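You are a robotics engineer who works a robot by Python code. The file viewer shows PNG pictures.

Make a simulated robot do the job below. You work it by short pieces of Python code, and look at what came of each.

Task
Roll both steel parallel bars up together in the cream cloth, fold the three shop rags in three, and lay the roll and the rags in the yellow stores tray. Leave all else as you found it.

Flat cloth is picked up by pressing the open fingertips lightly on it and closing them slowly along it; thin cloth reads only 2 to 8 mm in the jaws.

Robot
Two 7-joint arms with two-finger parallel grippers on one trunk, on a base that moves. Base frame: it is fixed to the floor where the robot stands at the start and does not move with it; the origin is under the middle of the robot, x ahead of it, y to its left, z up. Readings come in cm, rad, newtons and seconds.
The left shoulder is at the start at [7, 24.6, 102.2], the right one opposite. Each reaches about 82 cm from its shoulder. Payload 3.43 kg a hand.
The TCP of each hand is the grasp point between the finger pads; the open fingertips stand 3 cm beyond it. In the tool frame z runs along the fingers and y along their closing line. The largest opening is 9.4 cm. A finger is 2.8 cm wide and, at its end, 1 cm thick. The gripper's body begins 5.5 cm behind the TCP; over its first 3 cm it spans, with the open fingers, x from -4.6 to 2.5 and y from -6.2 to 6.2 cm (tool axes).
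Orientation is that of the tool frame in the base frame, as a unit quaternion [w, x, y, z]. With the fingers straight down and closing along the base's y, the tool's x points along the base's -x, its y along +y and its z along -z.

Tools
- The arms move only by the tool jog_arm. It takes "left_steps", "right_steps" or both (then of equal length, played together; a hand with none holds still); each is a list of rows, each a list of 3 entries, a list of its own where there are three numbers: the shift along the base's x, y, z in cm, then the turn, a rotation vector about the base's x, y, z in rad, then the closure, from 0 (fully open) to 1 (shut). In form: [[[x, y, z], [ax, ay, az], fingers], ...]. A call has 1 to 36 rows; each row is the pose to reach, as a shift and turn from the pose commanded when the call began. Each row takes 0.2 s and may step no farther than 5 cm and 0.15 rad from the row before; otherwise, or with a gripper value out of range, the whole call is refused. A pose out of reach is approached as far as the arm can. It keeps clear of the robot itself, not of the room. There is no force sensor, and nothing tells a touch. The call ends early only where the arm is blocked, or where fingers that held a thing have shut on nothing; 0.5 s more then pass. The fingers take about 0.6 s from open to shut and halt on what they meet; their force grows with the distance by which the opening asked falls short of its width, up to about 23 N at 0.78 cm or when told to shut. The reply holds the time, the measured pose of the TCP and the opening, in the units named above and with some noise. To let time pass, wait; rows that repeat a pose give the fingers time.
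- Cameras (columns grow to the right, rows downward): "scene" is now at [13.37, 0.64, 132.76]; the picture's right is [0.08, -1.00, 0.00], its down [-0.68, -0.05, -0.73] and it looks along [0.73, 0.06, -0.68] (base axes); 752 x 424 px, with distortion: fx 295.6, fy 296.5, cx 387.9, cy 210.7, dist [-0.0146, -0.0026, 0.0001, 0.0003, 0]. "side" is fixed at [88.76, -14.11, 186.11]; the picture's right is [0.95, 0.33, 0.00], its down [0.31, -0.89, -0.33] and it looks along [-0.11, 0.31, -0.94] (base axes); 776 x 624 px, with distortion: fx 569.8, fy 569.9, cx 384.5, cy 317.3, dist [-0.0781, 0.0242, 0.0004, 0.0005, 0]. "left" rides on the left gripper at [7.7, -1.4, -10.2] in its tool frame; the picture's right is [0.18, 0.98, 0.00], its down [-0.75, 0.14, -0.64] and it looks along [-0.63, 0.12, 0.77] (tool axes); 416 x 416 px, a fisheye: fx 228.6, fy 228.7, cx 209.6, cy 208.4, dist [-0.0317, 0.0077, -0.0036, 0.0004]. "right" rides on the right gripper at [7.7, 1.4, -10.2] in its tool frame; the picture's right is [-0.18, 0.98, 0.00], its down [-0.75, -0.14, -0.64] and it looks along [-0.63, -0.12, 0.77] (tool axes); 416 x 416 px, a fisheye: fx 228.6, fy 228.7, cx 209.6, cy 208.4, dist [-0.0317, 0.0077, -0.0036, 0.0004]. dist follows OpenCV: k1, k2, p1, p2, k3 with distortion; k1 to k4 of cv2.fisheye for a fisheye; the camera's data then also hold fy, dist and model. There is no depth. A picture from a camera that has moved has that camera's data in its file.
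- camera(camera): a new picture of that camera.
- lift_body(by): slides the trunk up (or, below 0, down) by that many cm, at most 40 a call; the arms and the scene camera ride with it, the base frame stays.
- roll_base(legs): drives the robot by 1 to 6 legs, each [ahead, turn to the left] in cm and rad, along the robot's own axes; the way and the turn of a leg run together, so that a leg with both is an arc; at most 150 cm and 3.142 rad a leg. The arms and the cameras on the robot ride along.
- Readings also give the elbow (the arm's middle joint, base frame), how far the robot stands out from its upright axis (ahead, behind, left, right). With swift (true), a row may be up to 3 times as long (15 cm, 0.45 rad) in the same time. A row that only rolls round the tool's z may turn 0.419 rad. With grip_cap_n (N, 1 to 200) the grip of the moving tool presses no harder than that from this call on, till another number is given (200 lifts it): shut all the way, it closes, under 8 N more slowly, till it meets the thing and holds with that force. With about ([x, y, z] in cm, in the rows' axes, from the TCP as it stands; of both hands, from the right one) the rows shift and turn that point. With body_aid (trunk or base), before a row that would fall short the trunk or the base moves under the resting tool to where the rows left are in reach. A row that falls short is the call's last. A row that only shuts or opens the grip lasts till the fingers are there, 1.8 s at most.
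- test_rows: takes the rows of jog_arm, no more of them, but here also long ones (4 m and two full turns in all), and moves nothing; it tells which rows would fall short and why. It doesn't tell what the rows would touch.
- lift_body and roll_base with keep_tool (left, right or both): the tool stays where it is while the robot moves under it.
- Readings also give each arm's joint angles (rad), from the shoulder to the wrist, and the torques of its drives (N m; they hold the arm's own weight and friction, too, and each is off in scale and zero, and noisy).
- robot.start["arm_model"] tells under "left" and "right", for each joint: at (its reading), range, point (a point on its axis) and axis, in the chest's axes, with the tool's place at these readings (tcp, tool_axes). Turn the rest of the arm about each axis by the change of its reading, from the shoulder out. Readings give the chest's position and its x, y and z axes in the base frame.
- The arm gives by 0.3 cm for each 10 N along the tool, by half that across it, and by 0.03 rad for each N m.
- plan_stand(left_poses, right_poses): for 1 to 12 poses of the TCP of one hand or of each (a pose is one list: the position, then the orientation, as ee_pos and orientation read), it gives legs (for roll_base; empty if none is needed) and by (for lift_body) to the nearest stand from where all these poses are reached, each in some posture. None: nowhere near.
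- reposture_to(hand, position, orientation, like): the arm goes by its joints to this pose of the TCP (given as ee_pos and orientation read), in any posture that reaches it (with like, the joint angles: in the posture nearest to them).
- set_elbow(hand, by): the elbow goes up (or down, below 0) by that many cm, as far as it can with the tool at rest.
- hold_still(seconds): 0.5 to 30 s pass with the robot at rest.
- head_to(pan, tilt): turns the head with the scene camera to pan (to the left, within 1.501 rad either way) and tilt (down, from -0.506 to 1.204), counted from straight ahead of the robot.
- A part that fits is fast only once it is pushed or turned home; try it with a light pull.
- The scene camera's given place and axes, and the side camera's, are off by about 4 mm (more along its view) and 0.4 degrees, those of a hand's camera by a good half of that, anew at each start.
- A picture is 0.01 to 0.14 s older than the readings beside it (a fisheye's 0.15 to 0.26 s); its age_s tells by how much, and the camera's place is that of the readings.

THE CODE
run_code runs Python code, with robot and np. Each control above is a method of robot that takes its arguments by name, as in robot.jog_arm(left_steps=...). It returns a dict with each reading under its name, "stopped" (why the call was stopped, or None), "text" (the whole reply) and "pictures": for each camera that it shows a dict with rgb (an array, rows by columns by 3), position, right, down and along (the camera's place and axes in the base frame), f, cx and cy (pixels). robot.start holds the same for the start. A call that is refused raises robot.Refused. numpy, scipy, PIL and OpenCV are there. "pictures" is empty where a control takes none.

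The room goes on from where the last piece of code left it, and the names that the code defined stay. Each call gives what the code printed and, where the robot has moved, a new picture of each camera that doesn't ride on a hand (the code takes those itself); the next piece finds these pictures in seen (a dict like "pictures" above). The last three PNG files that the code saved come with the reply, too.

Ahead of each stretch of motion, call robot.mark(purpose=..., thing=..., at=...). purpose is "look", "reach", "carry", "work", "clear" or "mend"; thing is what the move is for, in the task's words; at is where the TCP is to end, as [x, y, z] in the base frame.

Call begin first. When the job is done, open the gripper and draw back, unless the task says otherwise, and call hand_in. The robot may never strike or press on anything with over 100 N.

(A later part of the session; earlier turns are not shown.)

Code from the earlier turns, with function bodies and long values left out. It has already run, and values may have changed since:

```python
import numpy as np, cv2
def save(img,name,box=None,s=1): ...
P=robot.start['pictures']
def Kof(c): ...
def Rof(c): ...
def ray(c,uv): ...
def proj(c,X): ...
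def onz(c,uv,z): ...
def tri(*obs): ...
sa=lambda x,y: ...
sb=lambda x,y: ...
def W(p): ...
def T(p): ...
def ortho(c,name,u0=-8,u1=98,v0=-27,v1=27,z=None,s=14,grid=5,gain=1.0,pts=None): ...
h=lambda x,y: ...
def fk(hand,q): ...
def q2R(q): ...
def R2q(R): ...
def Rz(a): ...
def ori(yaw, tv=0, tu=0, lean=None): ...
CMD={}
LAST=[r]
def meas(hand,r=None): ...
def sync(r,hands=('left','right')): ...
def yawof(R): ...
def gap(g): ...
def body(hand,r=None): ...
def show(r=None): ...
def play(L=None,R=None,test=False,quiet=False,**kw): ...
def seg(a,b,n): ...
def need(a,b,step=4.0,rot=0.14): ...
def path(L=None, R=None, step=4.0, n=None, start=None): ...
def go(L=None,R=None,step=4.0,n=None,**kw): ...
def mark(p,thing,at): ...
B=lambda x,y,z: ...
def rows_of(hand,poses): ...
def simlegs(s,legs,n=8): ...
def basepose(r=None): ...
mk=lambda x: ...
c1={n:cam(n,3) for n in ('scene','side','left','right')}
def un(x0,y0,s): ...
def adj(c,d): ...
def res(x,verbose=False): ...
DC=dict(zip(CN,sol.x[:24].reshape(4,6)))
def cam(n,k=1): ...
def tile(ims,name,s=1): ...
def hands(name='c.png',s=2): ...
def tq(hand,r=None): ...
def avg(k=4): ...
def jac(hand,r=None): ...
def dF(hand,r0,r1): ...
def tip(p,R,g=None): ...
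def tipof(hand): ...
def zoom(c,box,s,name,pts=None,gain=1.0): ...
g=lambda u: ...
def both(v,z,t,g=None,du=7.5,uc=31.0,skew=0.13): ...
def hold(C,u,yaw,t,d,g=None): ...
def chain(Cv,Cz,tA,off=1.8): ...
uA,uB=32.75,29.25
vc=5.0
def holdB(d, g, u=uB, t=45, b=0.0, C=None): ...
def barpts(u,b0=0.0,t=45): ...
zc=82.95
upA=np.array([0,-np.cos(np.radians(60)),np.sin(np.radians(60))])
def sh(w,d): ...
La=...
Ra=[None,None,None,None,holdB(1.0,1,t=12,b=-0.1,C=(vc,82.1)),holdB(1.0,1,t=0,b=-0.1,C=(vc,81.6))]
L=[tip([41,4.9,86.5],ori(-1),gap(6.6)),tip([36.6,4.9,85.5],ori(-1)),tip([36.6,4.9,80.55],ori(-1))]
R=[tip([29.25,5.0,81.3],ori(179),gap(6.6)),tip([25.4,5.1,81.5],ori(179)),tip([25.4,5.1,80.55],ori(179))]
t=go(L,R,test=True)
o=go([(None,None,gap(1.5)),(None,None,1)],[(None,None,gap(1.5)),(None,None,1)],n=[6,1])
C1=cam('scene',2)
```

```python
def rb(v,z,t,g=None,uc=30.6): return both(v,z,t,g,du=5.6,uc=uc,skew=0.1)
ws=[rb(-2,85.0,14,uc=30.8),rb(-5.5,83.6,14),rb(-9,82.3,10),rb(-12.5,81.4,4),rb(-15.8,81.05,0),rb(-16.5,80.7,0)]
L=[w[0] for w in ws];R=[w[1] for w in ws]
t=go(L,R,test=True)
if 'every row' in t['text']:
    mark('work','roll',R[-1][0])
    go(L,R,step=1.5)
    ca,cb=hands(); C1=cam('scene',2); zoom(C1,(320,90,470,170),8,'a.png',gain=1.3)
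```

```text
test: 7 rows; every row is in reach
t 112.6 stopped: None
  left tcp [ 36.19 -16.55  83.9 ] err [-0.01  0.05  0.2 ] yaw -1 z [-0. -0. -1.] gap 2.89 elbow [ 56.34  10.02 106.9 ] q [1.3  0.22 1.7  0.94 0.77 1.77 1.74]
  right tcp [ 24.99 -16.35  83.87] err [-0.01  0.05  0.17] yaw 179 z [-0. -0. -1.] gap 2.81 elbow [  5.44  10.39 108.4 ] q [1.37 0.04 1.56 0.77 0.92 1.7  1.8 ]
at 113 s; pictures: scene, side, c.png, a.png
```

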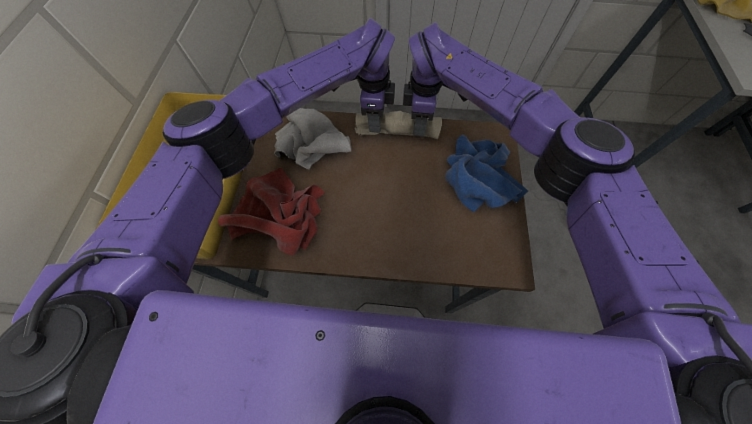

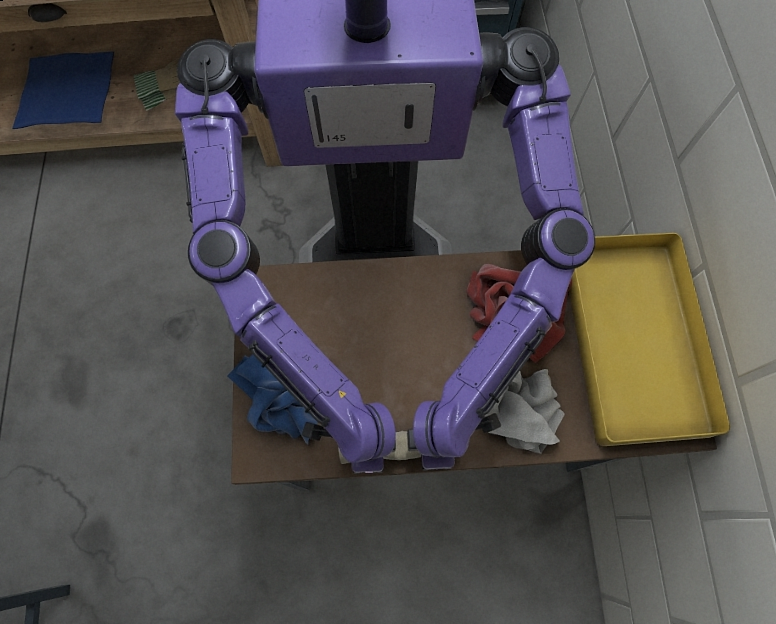

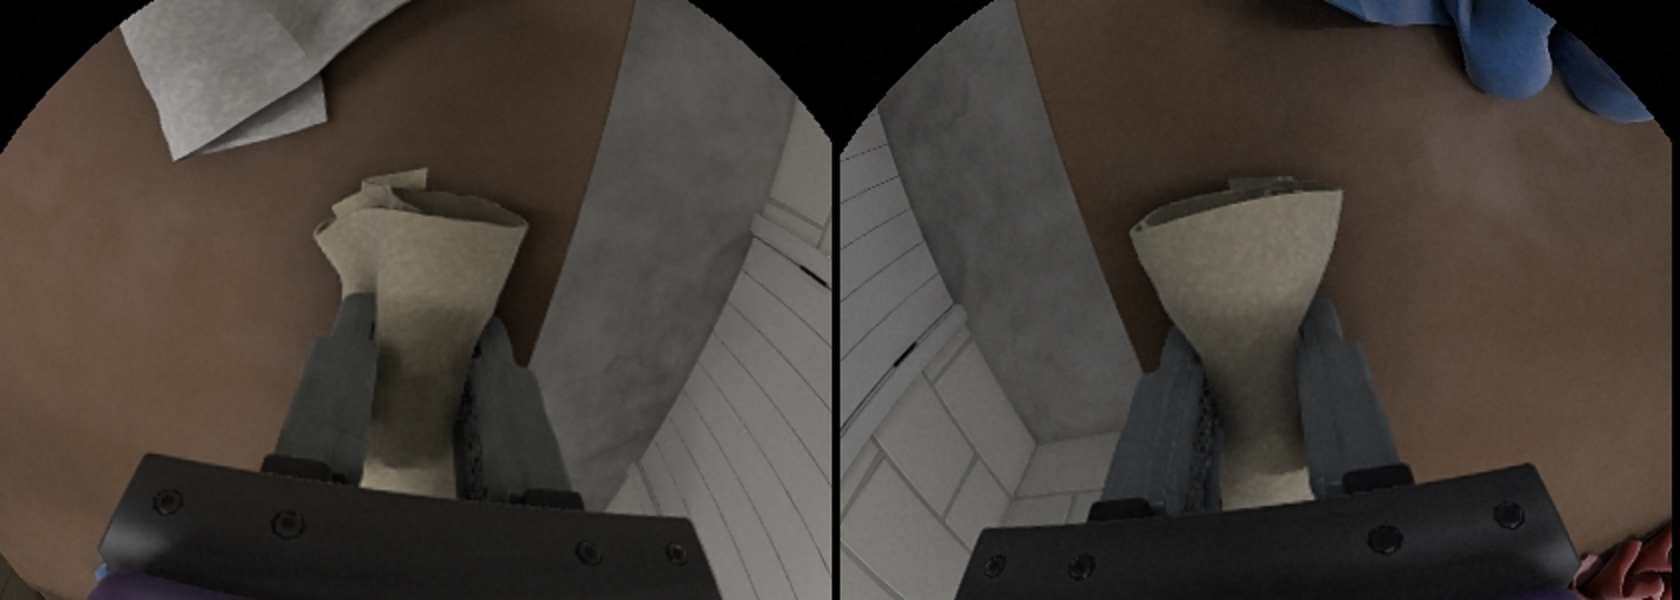

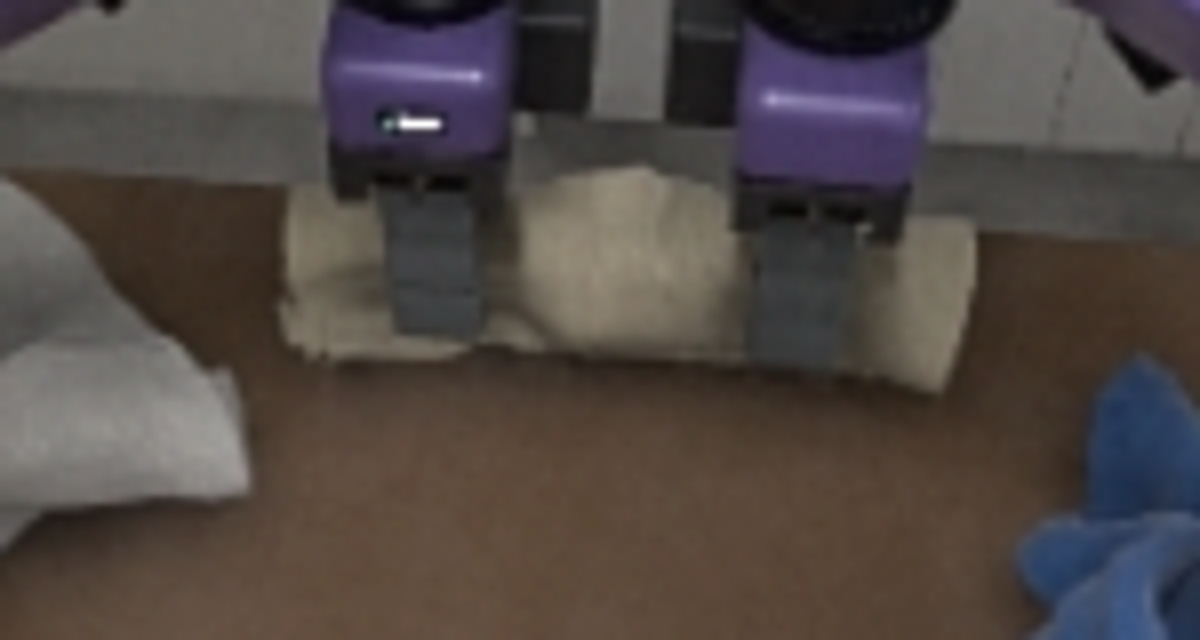

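```python
ws=[rb(-16.5,80.95,0,gap(5.2)),rb(-16.2,86,0,gap(5.2))]
mark('clear','roll',[14,-6,95])
L=[w[0] for w in ws]+[tip([27,2,92],ori(10),gap(4))];R=[w[1] for w in ws]+[tip([9,-6,91],ori(179),gap(4))]
go(L,R,step=[1,2.5,4],n=[4,0,0])
ca,cb=cam('left',2),cam('right',2); S1=cam('side',3); C1=cam('scene',3)
tile([zoom(cb,(60,0,330,240),3.6,None,gain=1.5),zoom(C1,(340,95,470,150),5,None,gain=1.3)],'a.png')
tile([zoom(c1['right'],(20,15,190,195),5,None,gain=1.6),zoom(P['side'],(222,330,338,450),7.5,None,gain=1.4)],'b.png')
```

```text
t 121.4 stopped: None
  left tcp [27.04  1.92 95.06] err [ 0.04 -0.08  0.06] yaw 10 z [ 0.  0. -1.] gap 3.92 elbow [ 59.26   9.99 109.2 ] q [1.38 0.32 1.77 1.75 0.66 2.15 2.41]
  right tcp [ 8.99 -5.99 94.  ] err [-0.01  0.01  0.  ] yaw 179 z [ 0. -0. -1.] gap 3.92 elbow [-15.32  17.23 113.4 ] q [1.53 0.82 1.59 1.74 0.93 1.9  1.88]
at 121 s; pictures: scene, side, a.png, b.png
```

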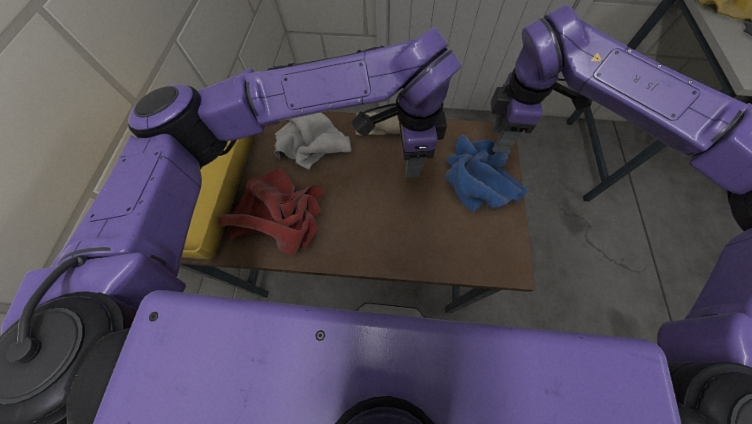

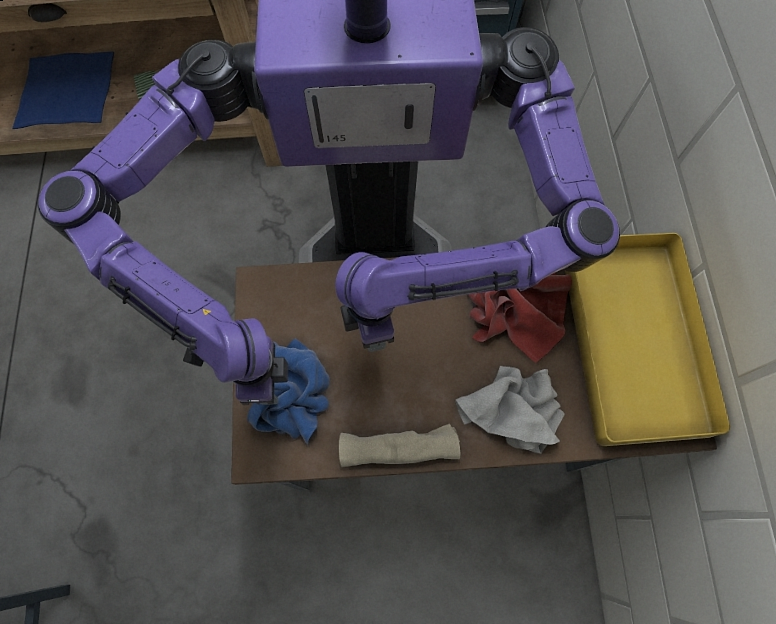

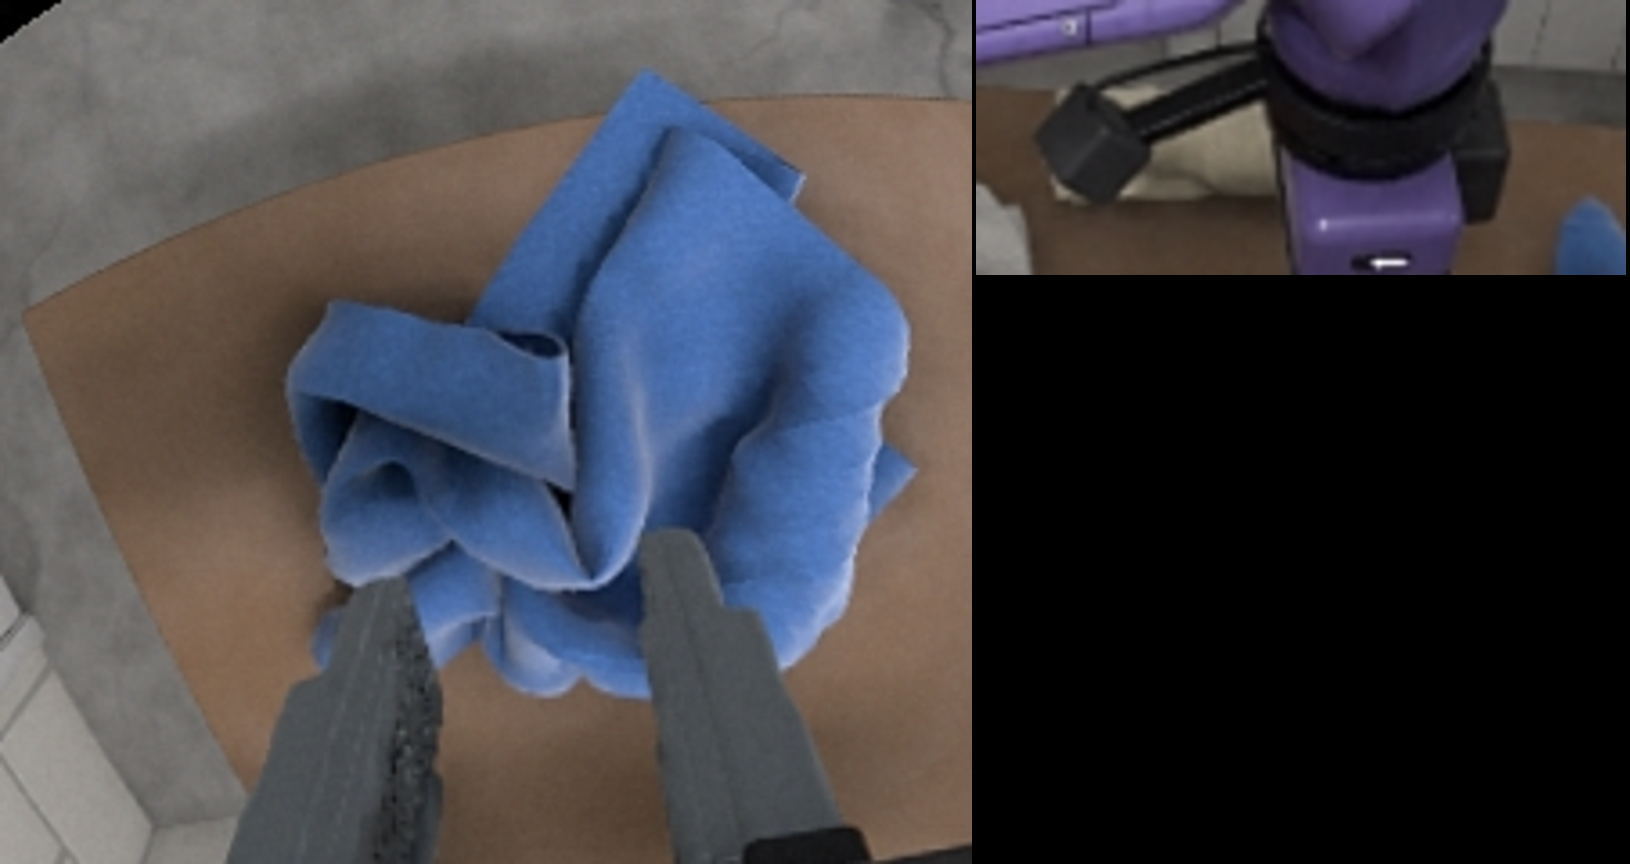

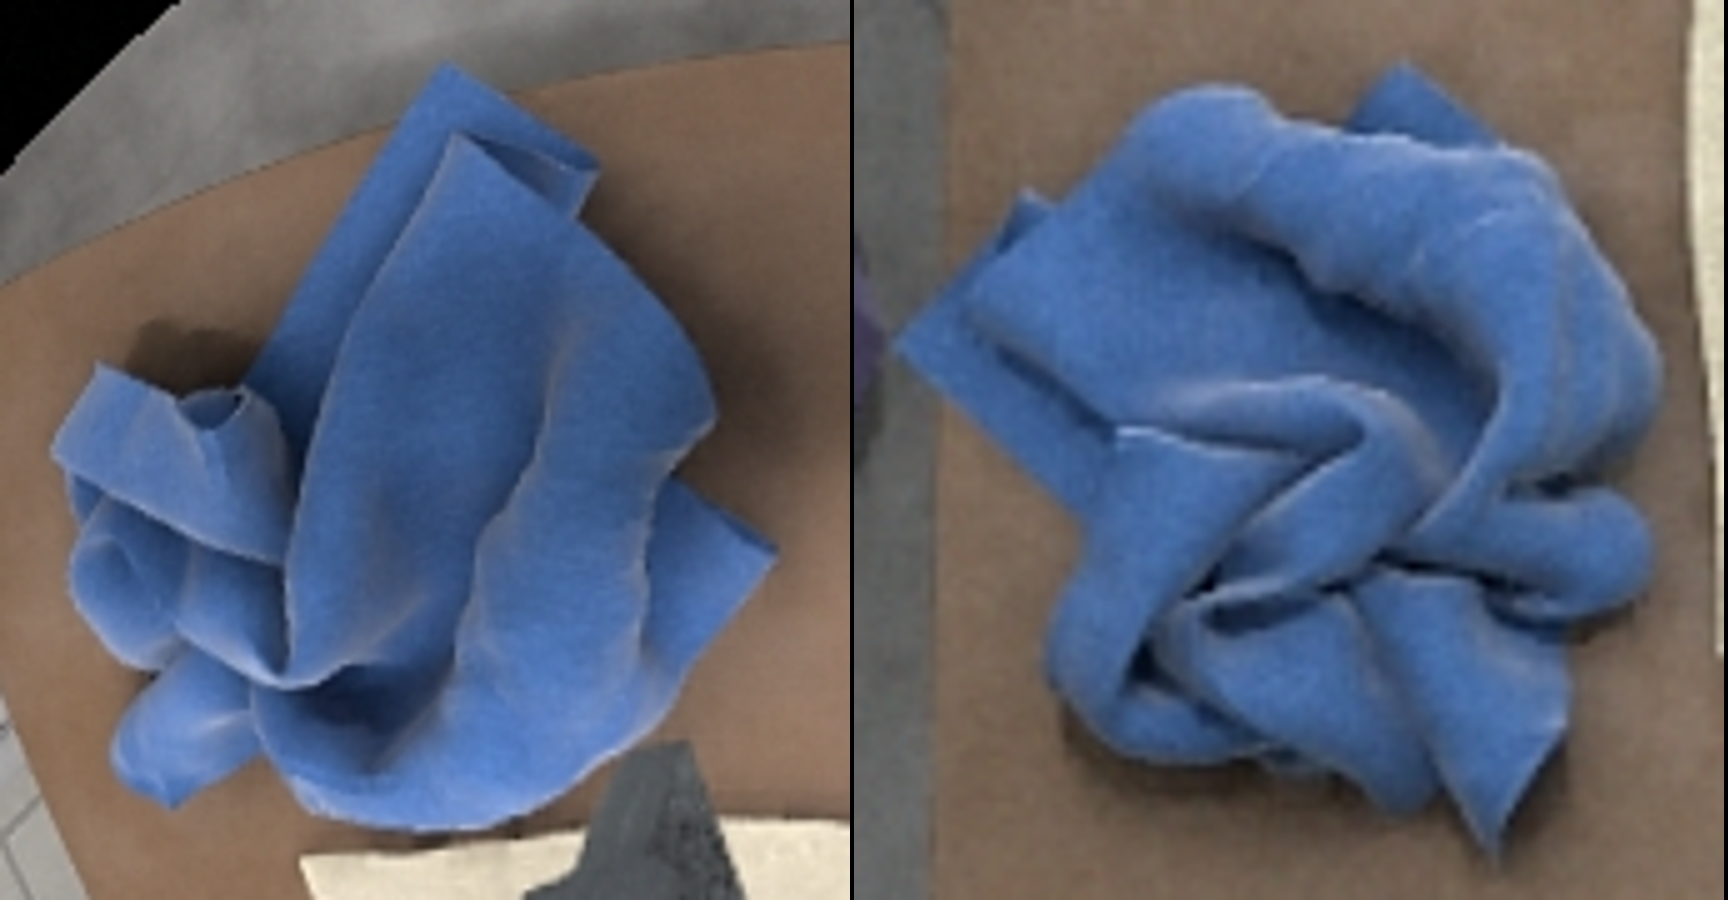

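```python
cr1=adj(c1['right'],DC['right']); Sd=adj(P['side'],DC['side'])
za=un(60,0,3.6); zb=un(20,15,5); zs=lambda x,y: un(222,330,7.5)(x-854,y)
for n,(a,b,c) in {'tip':((645,68),(447,60),(896,347)),'fold1':((805,175),(600,163),(1025,190)),'top fold':((670,128),(455,133),(965,300)),'blue2':((917,470),(778,550),(1405,62))}.items():
    X,e=tri((cb,za(*a)),(cr1,zb(*b)),(Sd,zs(*c))); print(n,T(X),e)
print([T(onz(cb,za(*p),80.1)) for p in [(570,115),(760,96),(22,315),(900,96)]])
Rg=ori(-90,0,30); print(Rg)
```

```text
tip [-1.3  -0.9  80.31] [0.0, 0.02, 0.02]
fold1 [ 2.22  2.74 81.31] [0.11, 0.09, 0.03]
top fold [ 0.72 -0.41 81.49] [0.36, 0.04, 0.32]
blue2 [11.9   5.76 80.73] [0.06, 0.07, 0.04]
[array([-0.2 , -3.15, 80.1 ]), array([-0.17,  2.15, 80.1 ]), array([  0.07, -21.09,  80.1 ]), array([-0.16,  6.43, 80.1 ])]
[[ 0.   -0.87  0.5 ]
 [-1.   -0.    0.  ]
 [ 0.   -0.5  -0.87]]
at 121 s; pictures: none, as the robot has not moved
```

```python
def inner(P,R,g_cm,yin,g=None):
    # pose with the inner fingertip's edge at P; yin: unit vector from the jaws' middle to that finger
    return tip(np.array(P,float)-g_cm/2*np.array(yin),R,gap(g_cm) if g is None else g)
yin=-Rg[:,1]
Rw=[tip([1,-2,88],ori(-120,0,15),gap(3)),inner([-1.3,-0.9,83],Rg,3,yin),inner([0.5,-0.9,79.97],Rg,3,yin)]
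t=go(None,Rw,test=True)
if 'every row' in t['text']:
    mark('reach','blue shop rag',Rw[-1][0])
    go(None,Rw,step=[4,3,1.2])
    cb=cam('right'); zoom(cb,(90,50,330,260),4,'c.png',gain=1.5)
```

```text
test: 14 rows; every row is in reach
t 125.2 stopped: None
  left tcp [27.01  1.98 95.08] err [ 0.01 -0.02  0.08] yaw 10 z [ 0.  0. -1.] gap 3.92 elbow [ 59.26   9.99 109.2 ] q [1.37 0.32 1.76 1.75 0.66 2.15 2.41]
  right tcp [-2.34 -0.9  81.99] err [-0.04 -0.    0.17] yaw -90 z [ 0.5  -0.   -0.86] gap 2.92 elbow [-22.78  28.7  110.1 ] q [ 1.21  1.27  1.56  1.7   1.62  1.24 -0.13]
at 125 s; pictures: scene, side, c.png
```

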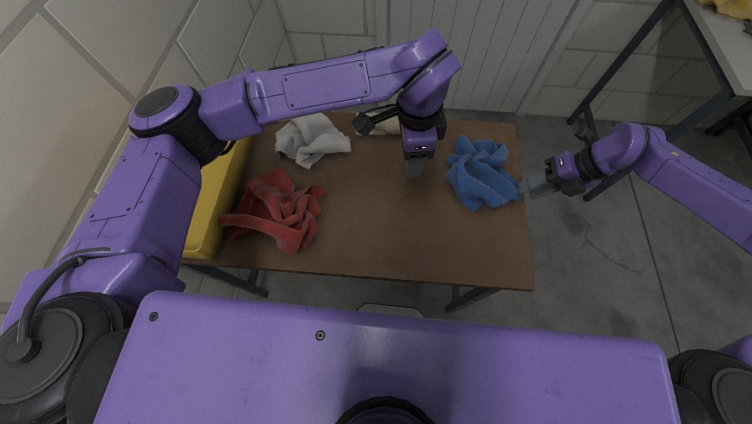

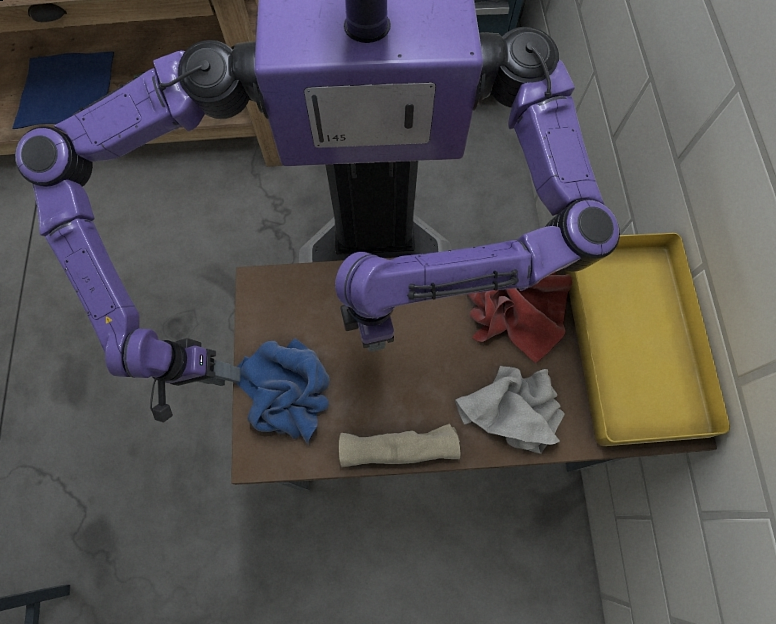

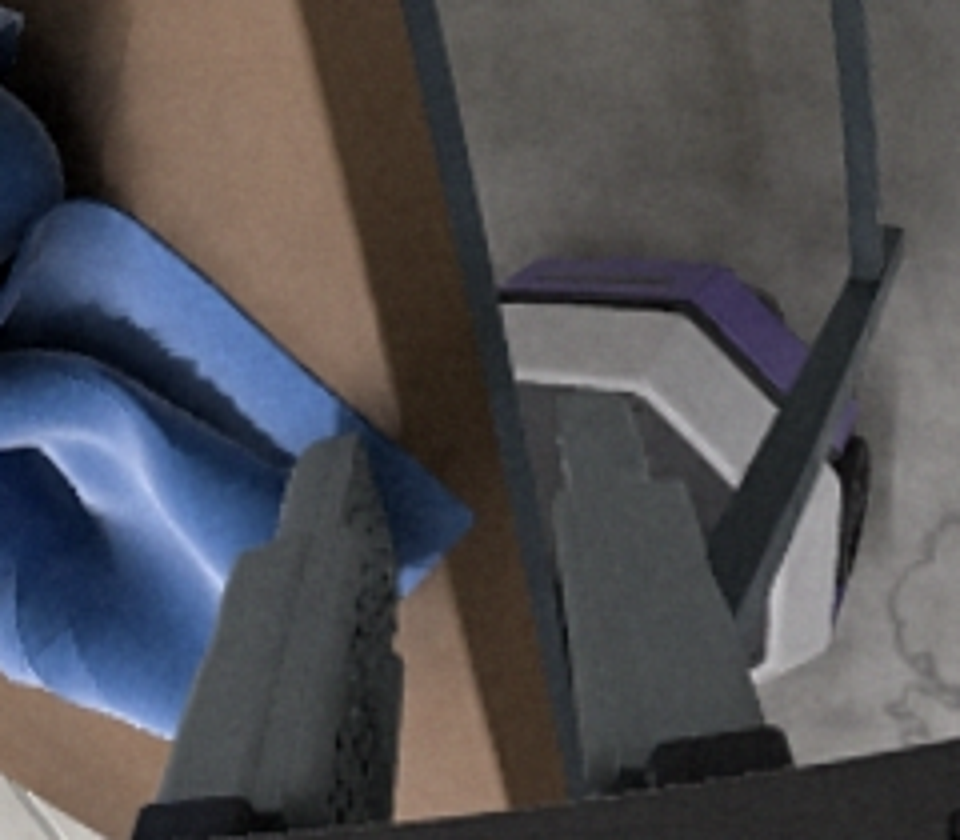

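```python
mark('work','blue shop rag',[-1.5,-0.9,82.7])
go(None,[inner([0.1,-0.9,79.99],Rg,2.4,yin),inner([-0.05,-0.9,80.05],Rg,1.0,yin),inner([-0.1,-0.9,80.2],Rg,0.1,yin,1)],n=[2,3,3])
cb=cam('right'); zoom(cb,(90,50,330,260),4,'c.png',gain=1.5)
```

```text
t 127.3 stopped: None
  left tcp [26.99  1.96 95.06] err [-0.01 -0.04  0.06] yaw 10 z [ 0.  0. -1.] gap 3.92 elbow [ 59.26   9.99 109.2 ] q [1.37 0.32 1.76 1.75 0.66 2.15 2.41]
  right tcp [-1.69 -0.89 82.8 ] err [-0.05  0.01  0.03] yaw -90 z [ 0.5   0.   -0.86] gap 0.18 elbow [-22.82  28.61 110.3 ] q [ 1.22  1.27  1.56  1.73  1.61  1.25 -0.1 ]
at 127 s; pictures: scene, side, c.png
```

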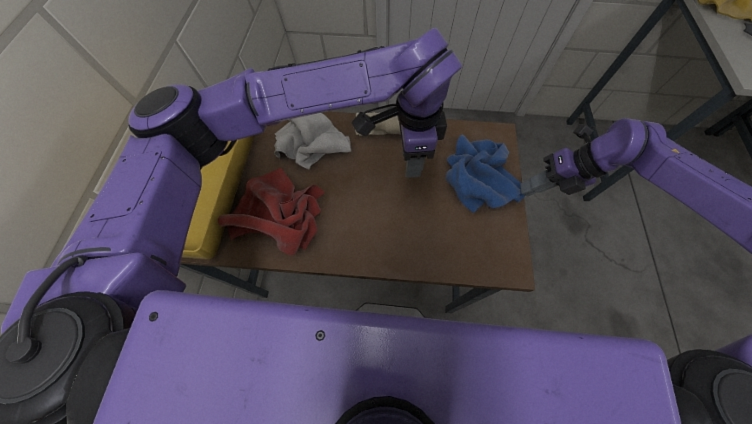

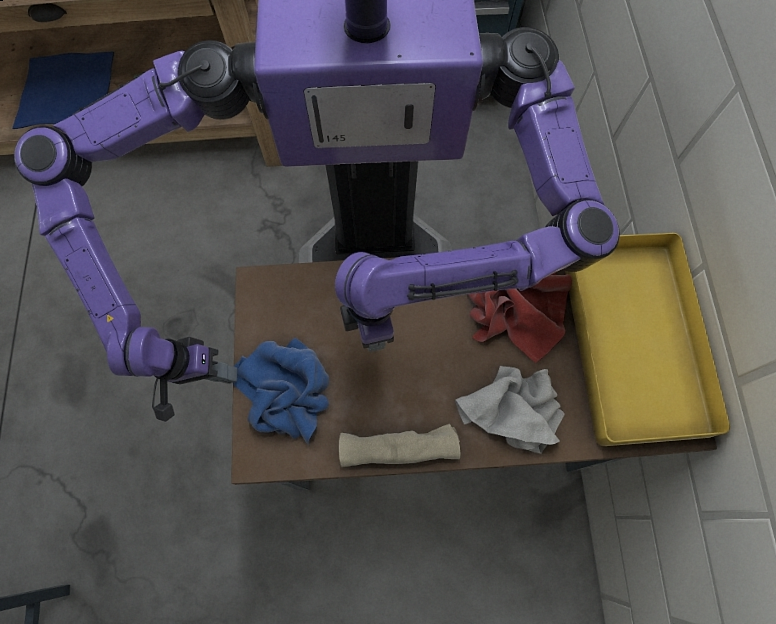

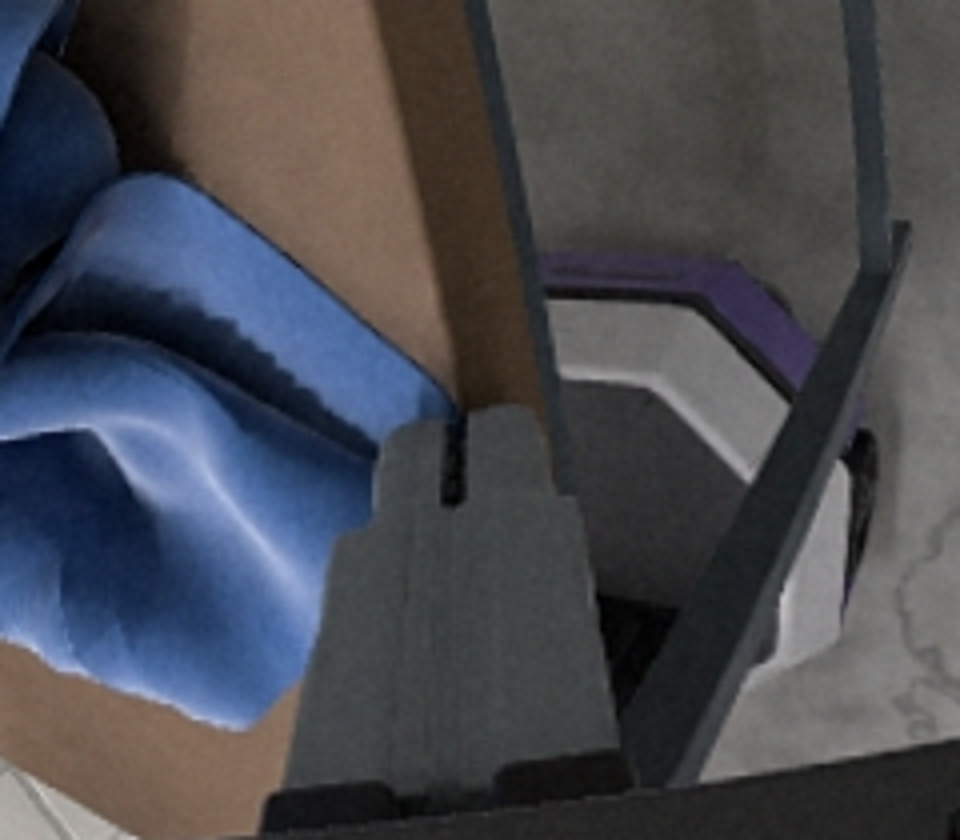

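```python
Rw=[tip([0.5,-0.9,86],ori(-90,0,24)),tip([5,-1,100],ori(-115,0,10)),tip([11,0,114],ori(-150)),tip([18,3,130],ori(179))]
Lw=[tip([31,2,94],ori(5,0,-10)),tip([37,3,97],ori(0,0,-28)),tip([40,3,99],ori(0,0,-45)),tip([40,3,100],ori(0,0,-60))]
t=go(Lw,Rw,test=True)
if 'every row' in t['text']:
    mark('work','blue shop rag',Rw[-1][0])
    go(Lw,Rw,step=[2,3.5,3.5,3.5])
    ca,cb=cam('left'),cam('right'); tile([ca['rgb'],cb['rgb']],'c.png',2)
```

```text
test: 16 rows; every row is in reach
t 132.5 stopped: None
  left tcp [ 42.59   3.04 101.56] err [-0.01  0.04  0.06] yaw -0 z [-0.86 -0.   -0.5 ] gap 3.92 elbow [ 80.58  28.83 109.2 ] q [0.88 1.3  2.22 2.13 1.95 1.12 1.8 ]
  right tcp [ 17.99   3.   133.08] err [-0.01 -0.    0.08] yaw 179 z [-0. -0. -1.] gap 0.18 elbow [ -4.56  22.49 136.6 ] q [2.53 0.39 1.36 1.26 1.28 2.64 1.42]
at 133 s; pictures: scene, side, c.png
```

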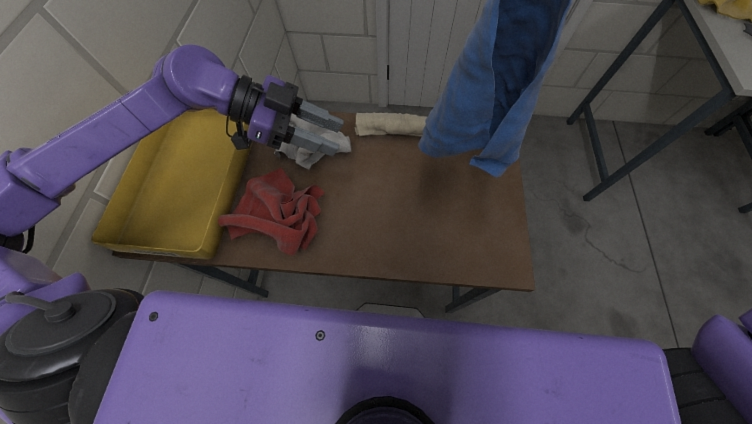

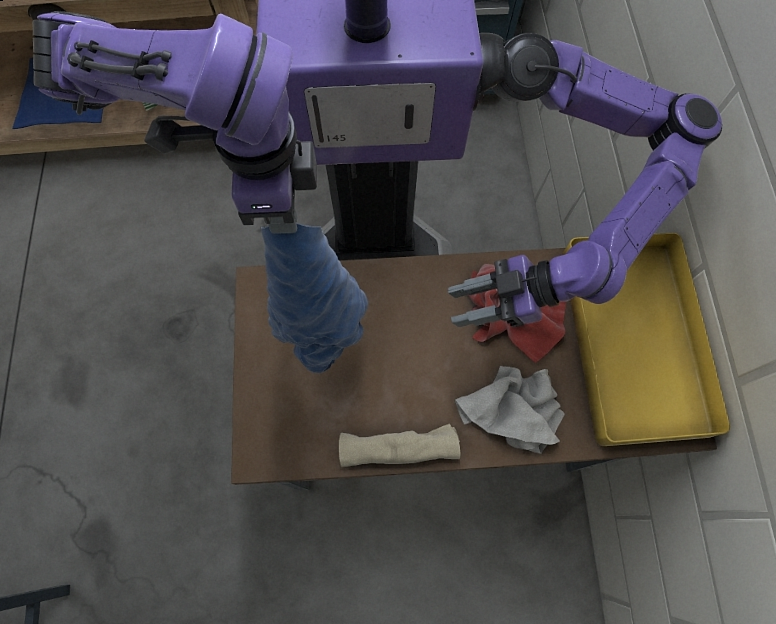

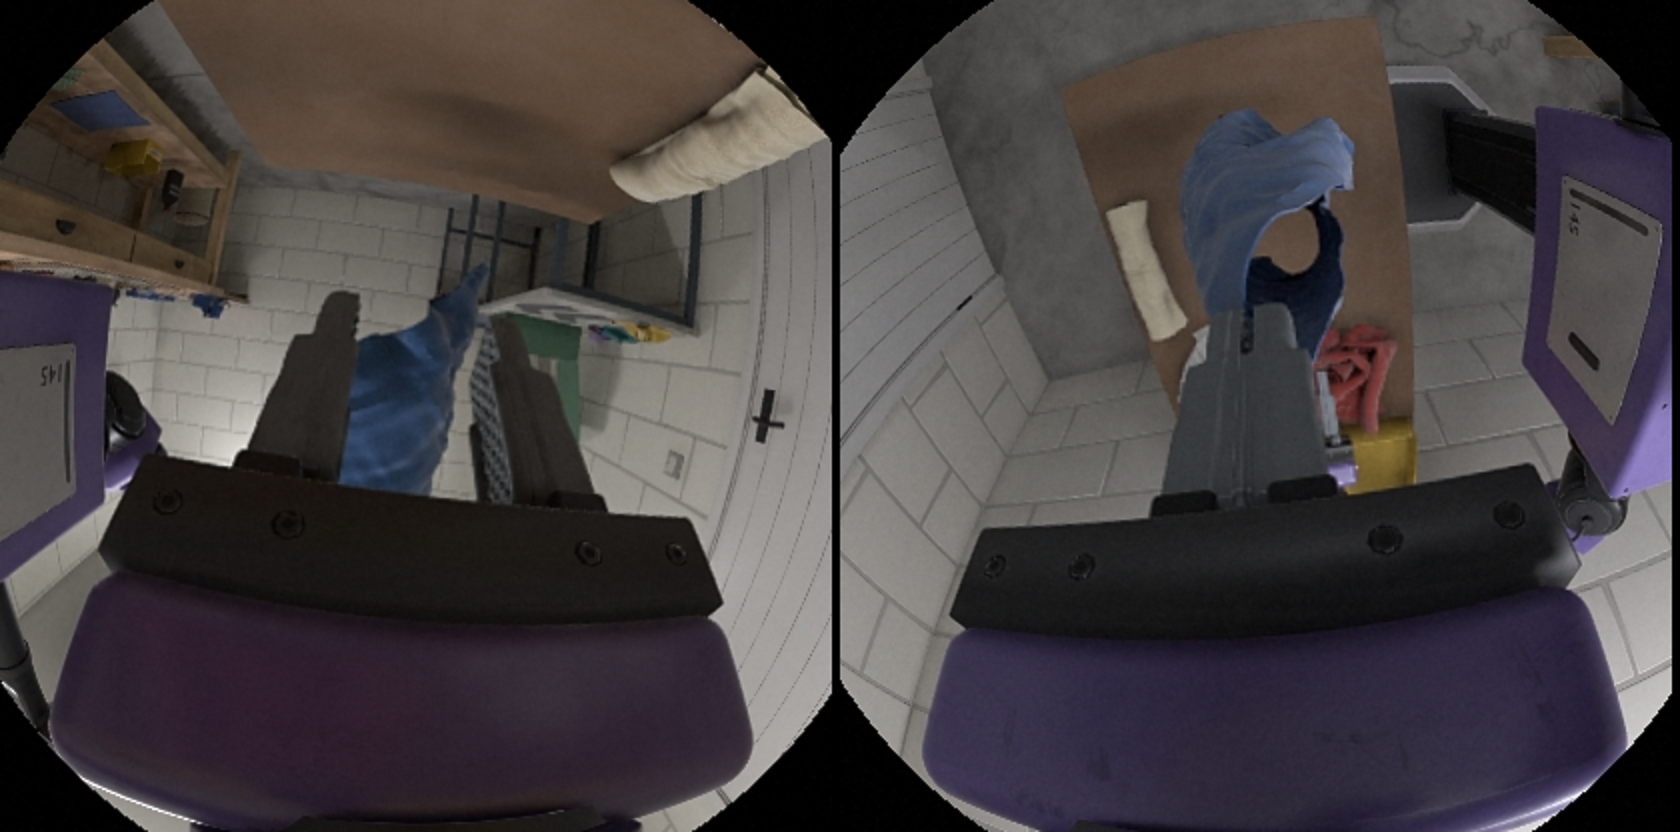

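```python
mark('look','blue shop rag',CMD['right'][0])
r=robot.head_to(pan=0.1,tilt=0.9); LAST[0]=r
ca,cb=cam('left',2),cam('right',2); S1=cam('side',3); C1=cam('scene',3)
zoom(C1,(390,30,610,290),4,'a.png',gain=1.7)
tile([zoom(cb,(150,40,290,200),5.5,None,gain=1.6),zoom(ca,(150,110,270,260),5.5,None,gain=1.8)],'b.png')
zoom(S1,(250,210,390,390),5,'c.png',gain=1.5)
```

```text
at 139 s; pictures: scene, side, a.png, b.png, c.png
```

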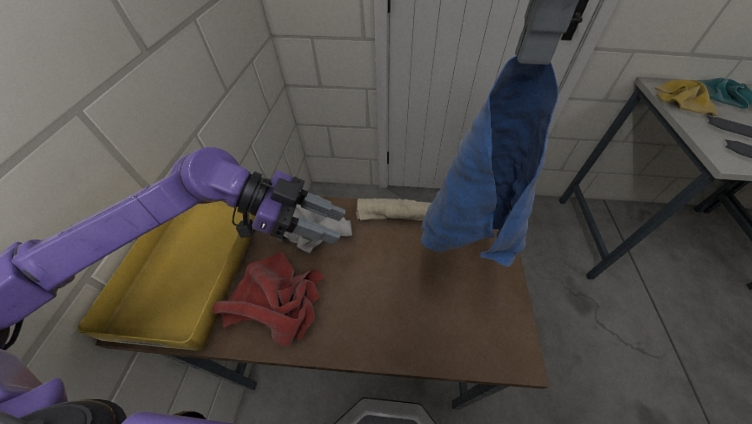

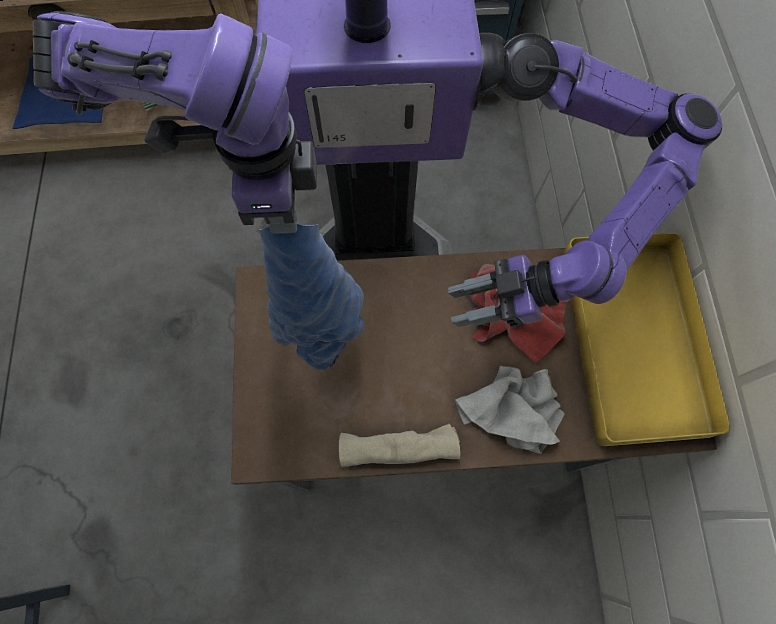

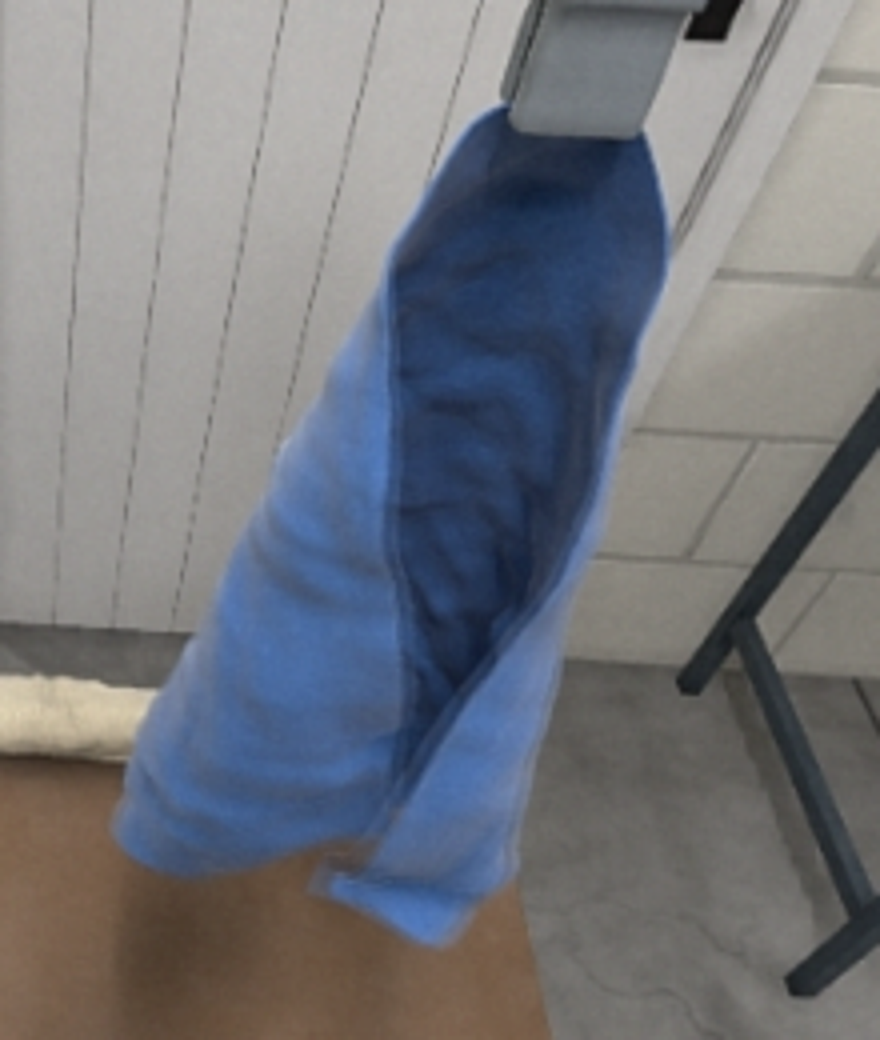

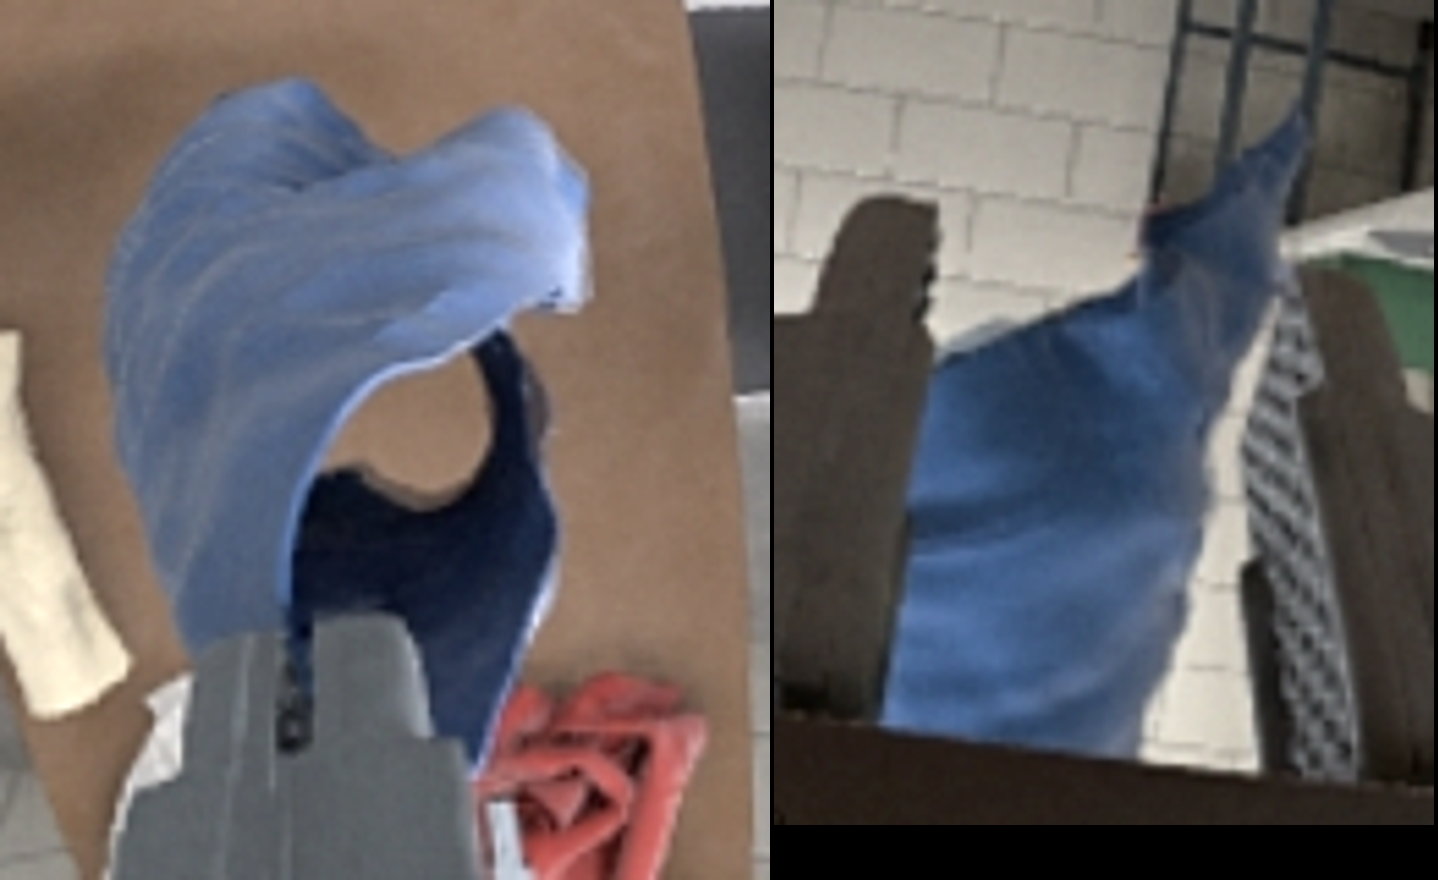

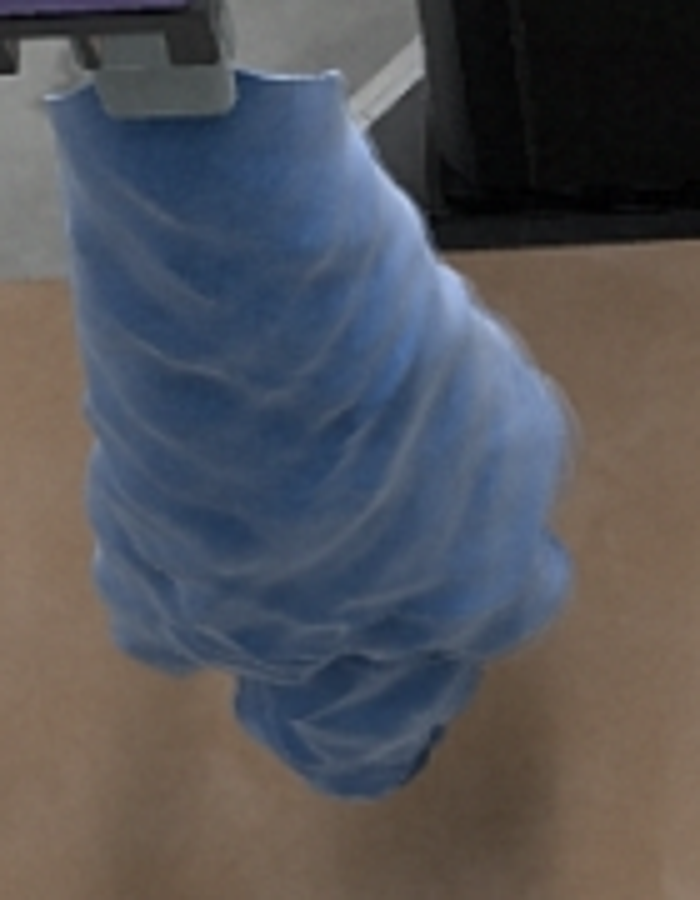

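```python
ca,cb=cam('left'),cam('right'); C1=cam('scene'); C1b=cam('scene')
print(np.abs(C1['rgb'][200:280,410:540].astype(int)-C1b['rgb'][200:280,410:540]).max())
tile([zoom(C1,(450,180,540,280),9,None,gain=1.8),zoom(cb,(200,45,280,145),9,None,gain=1.6)],'a.png')
zoom(ca,(150,110,270,230),7,'b.png',gain=1.8)
```

```text
8
at 139 s; pictures: a.png, b.png
```

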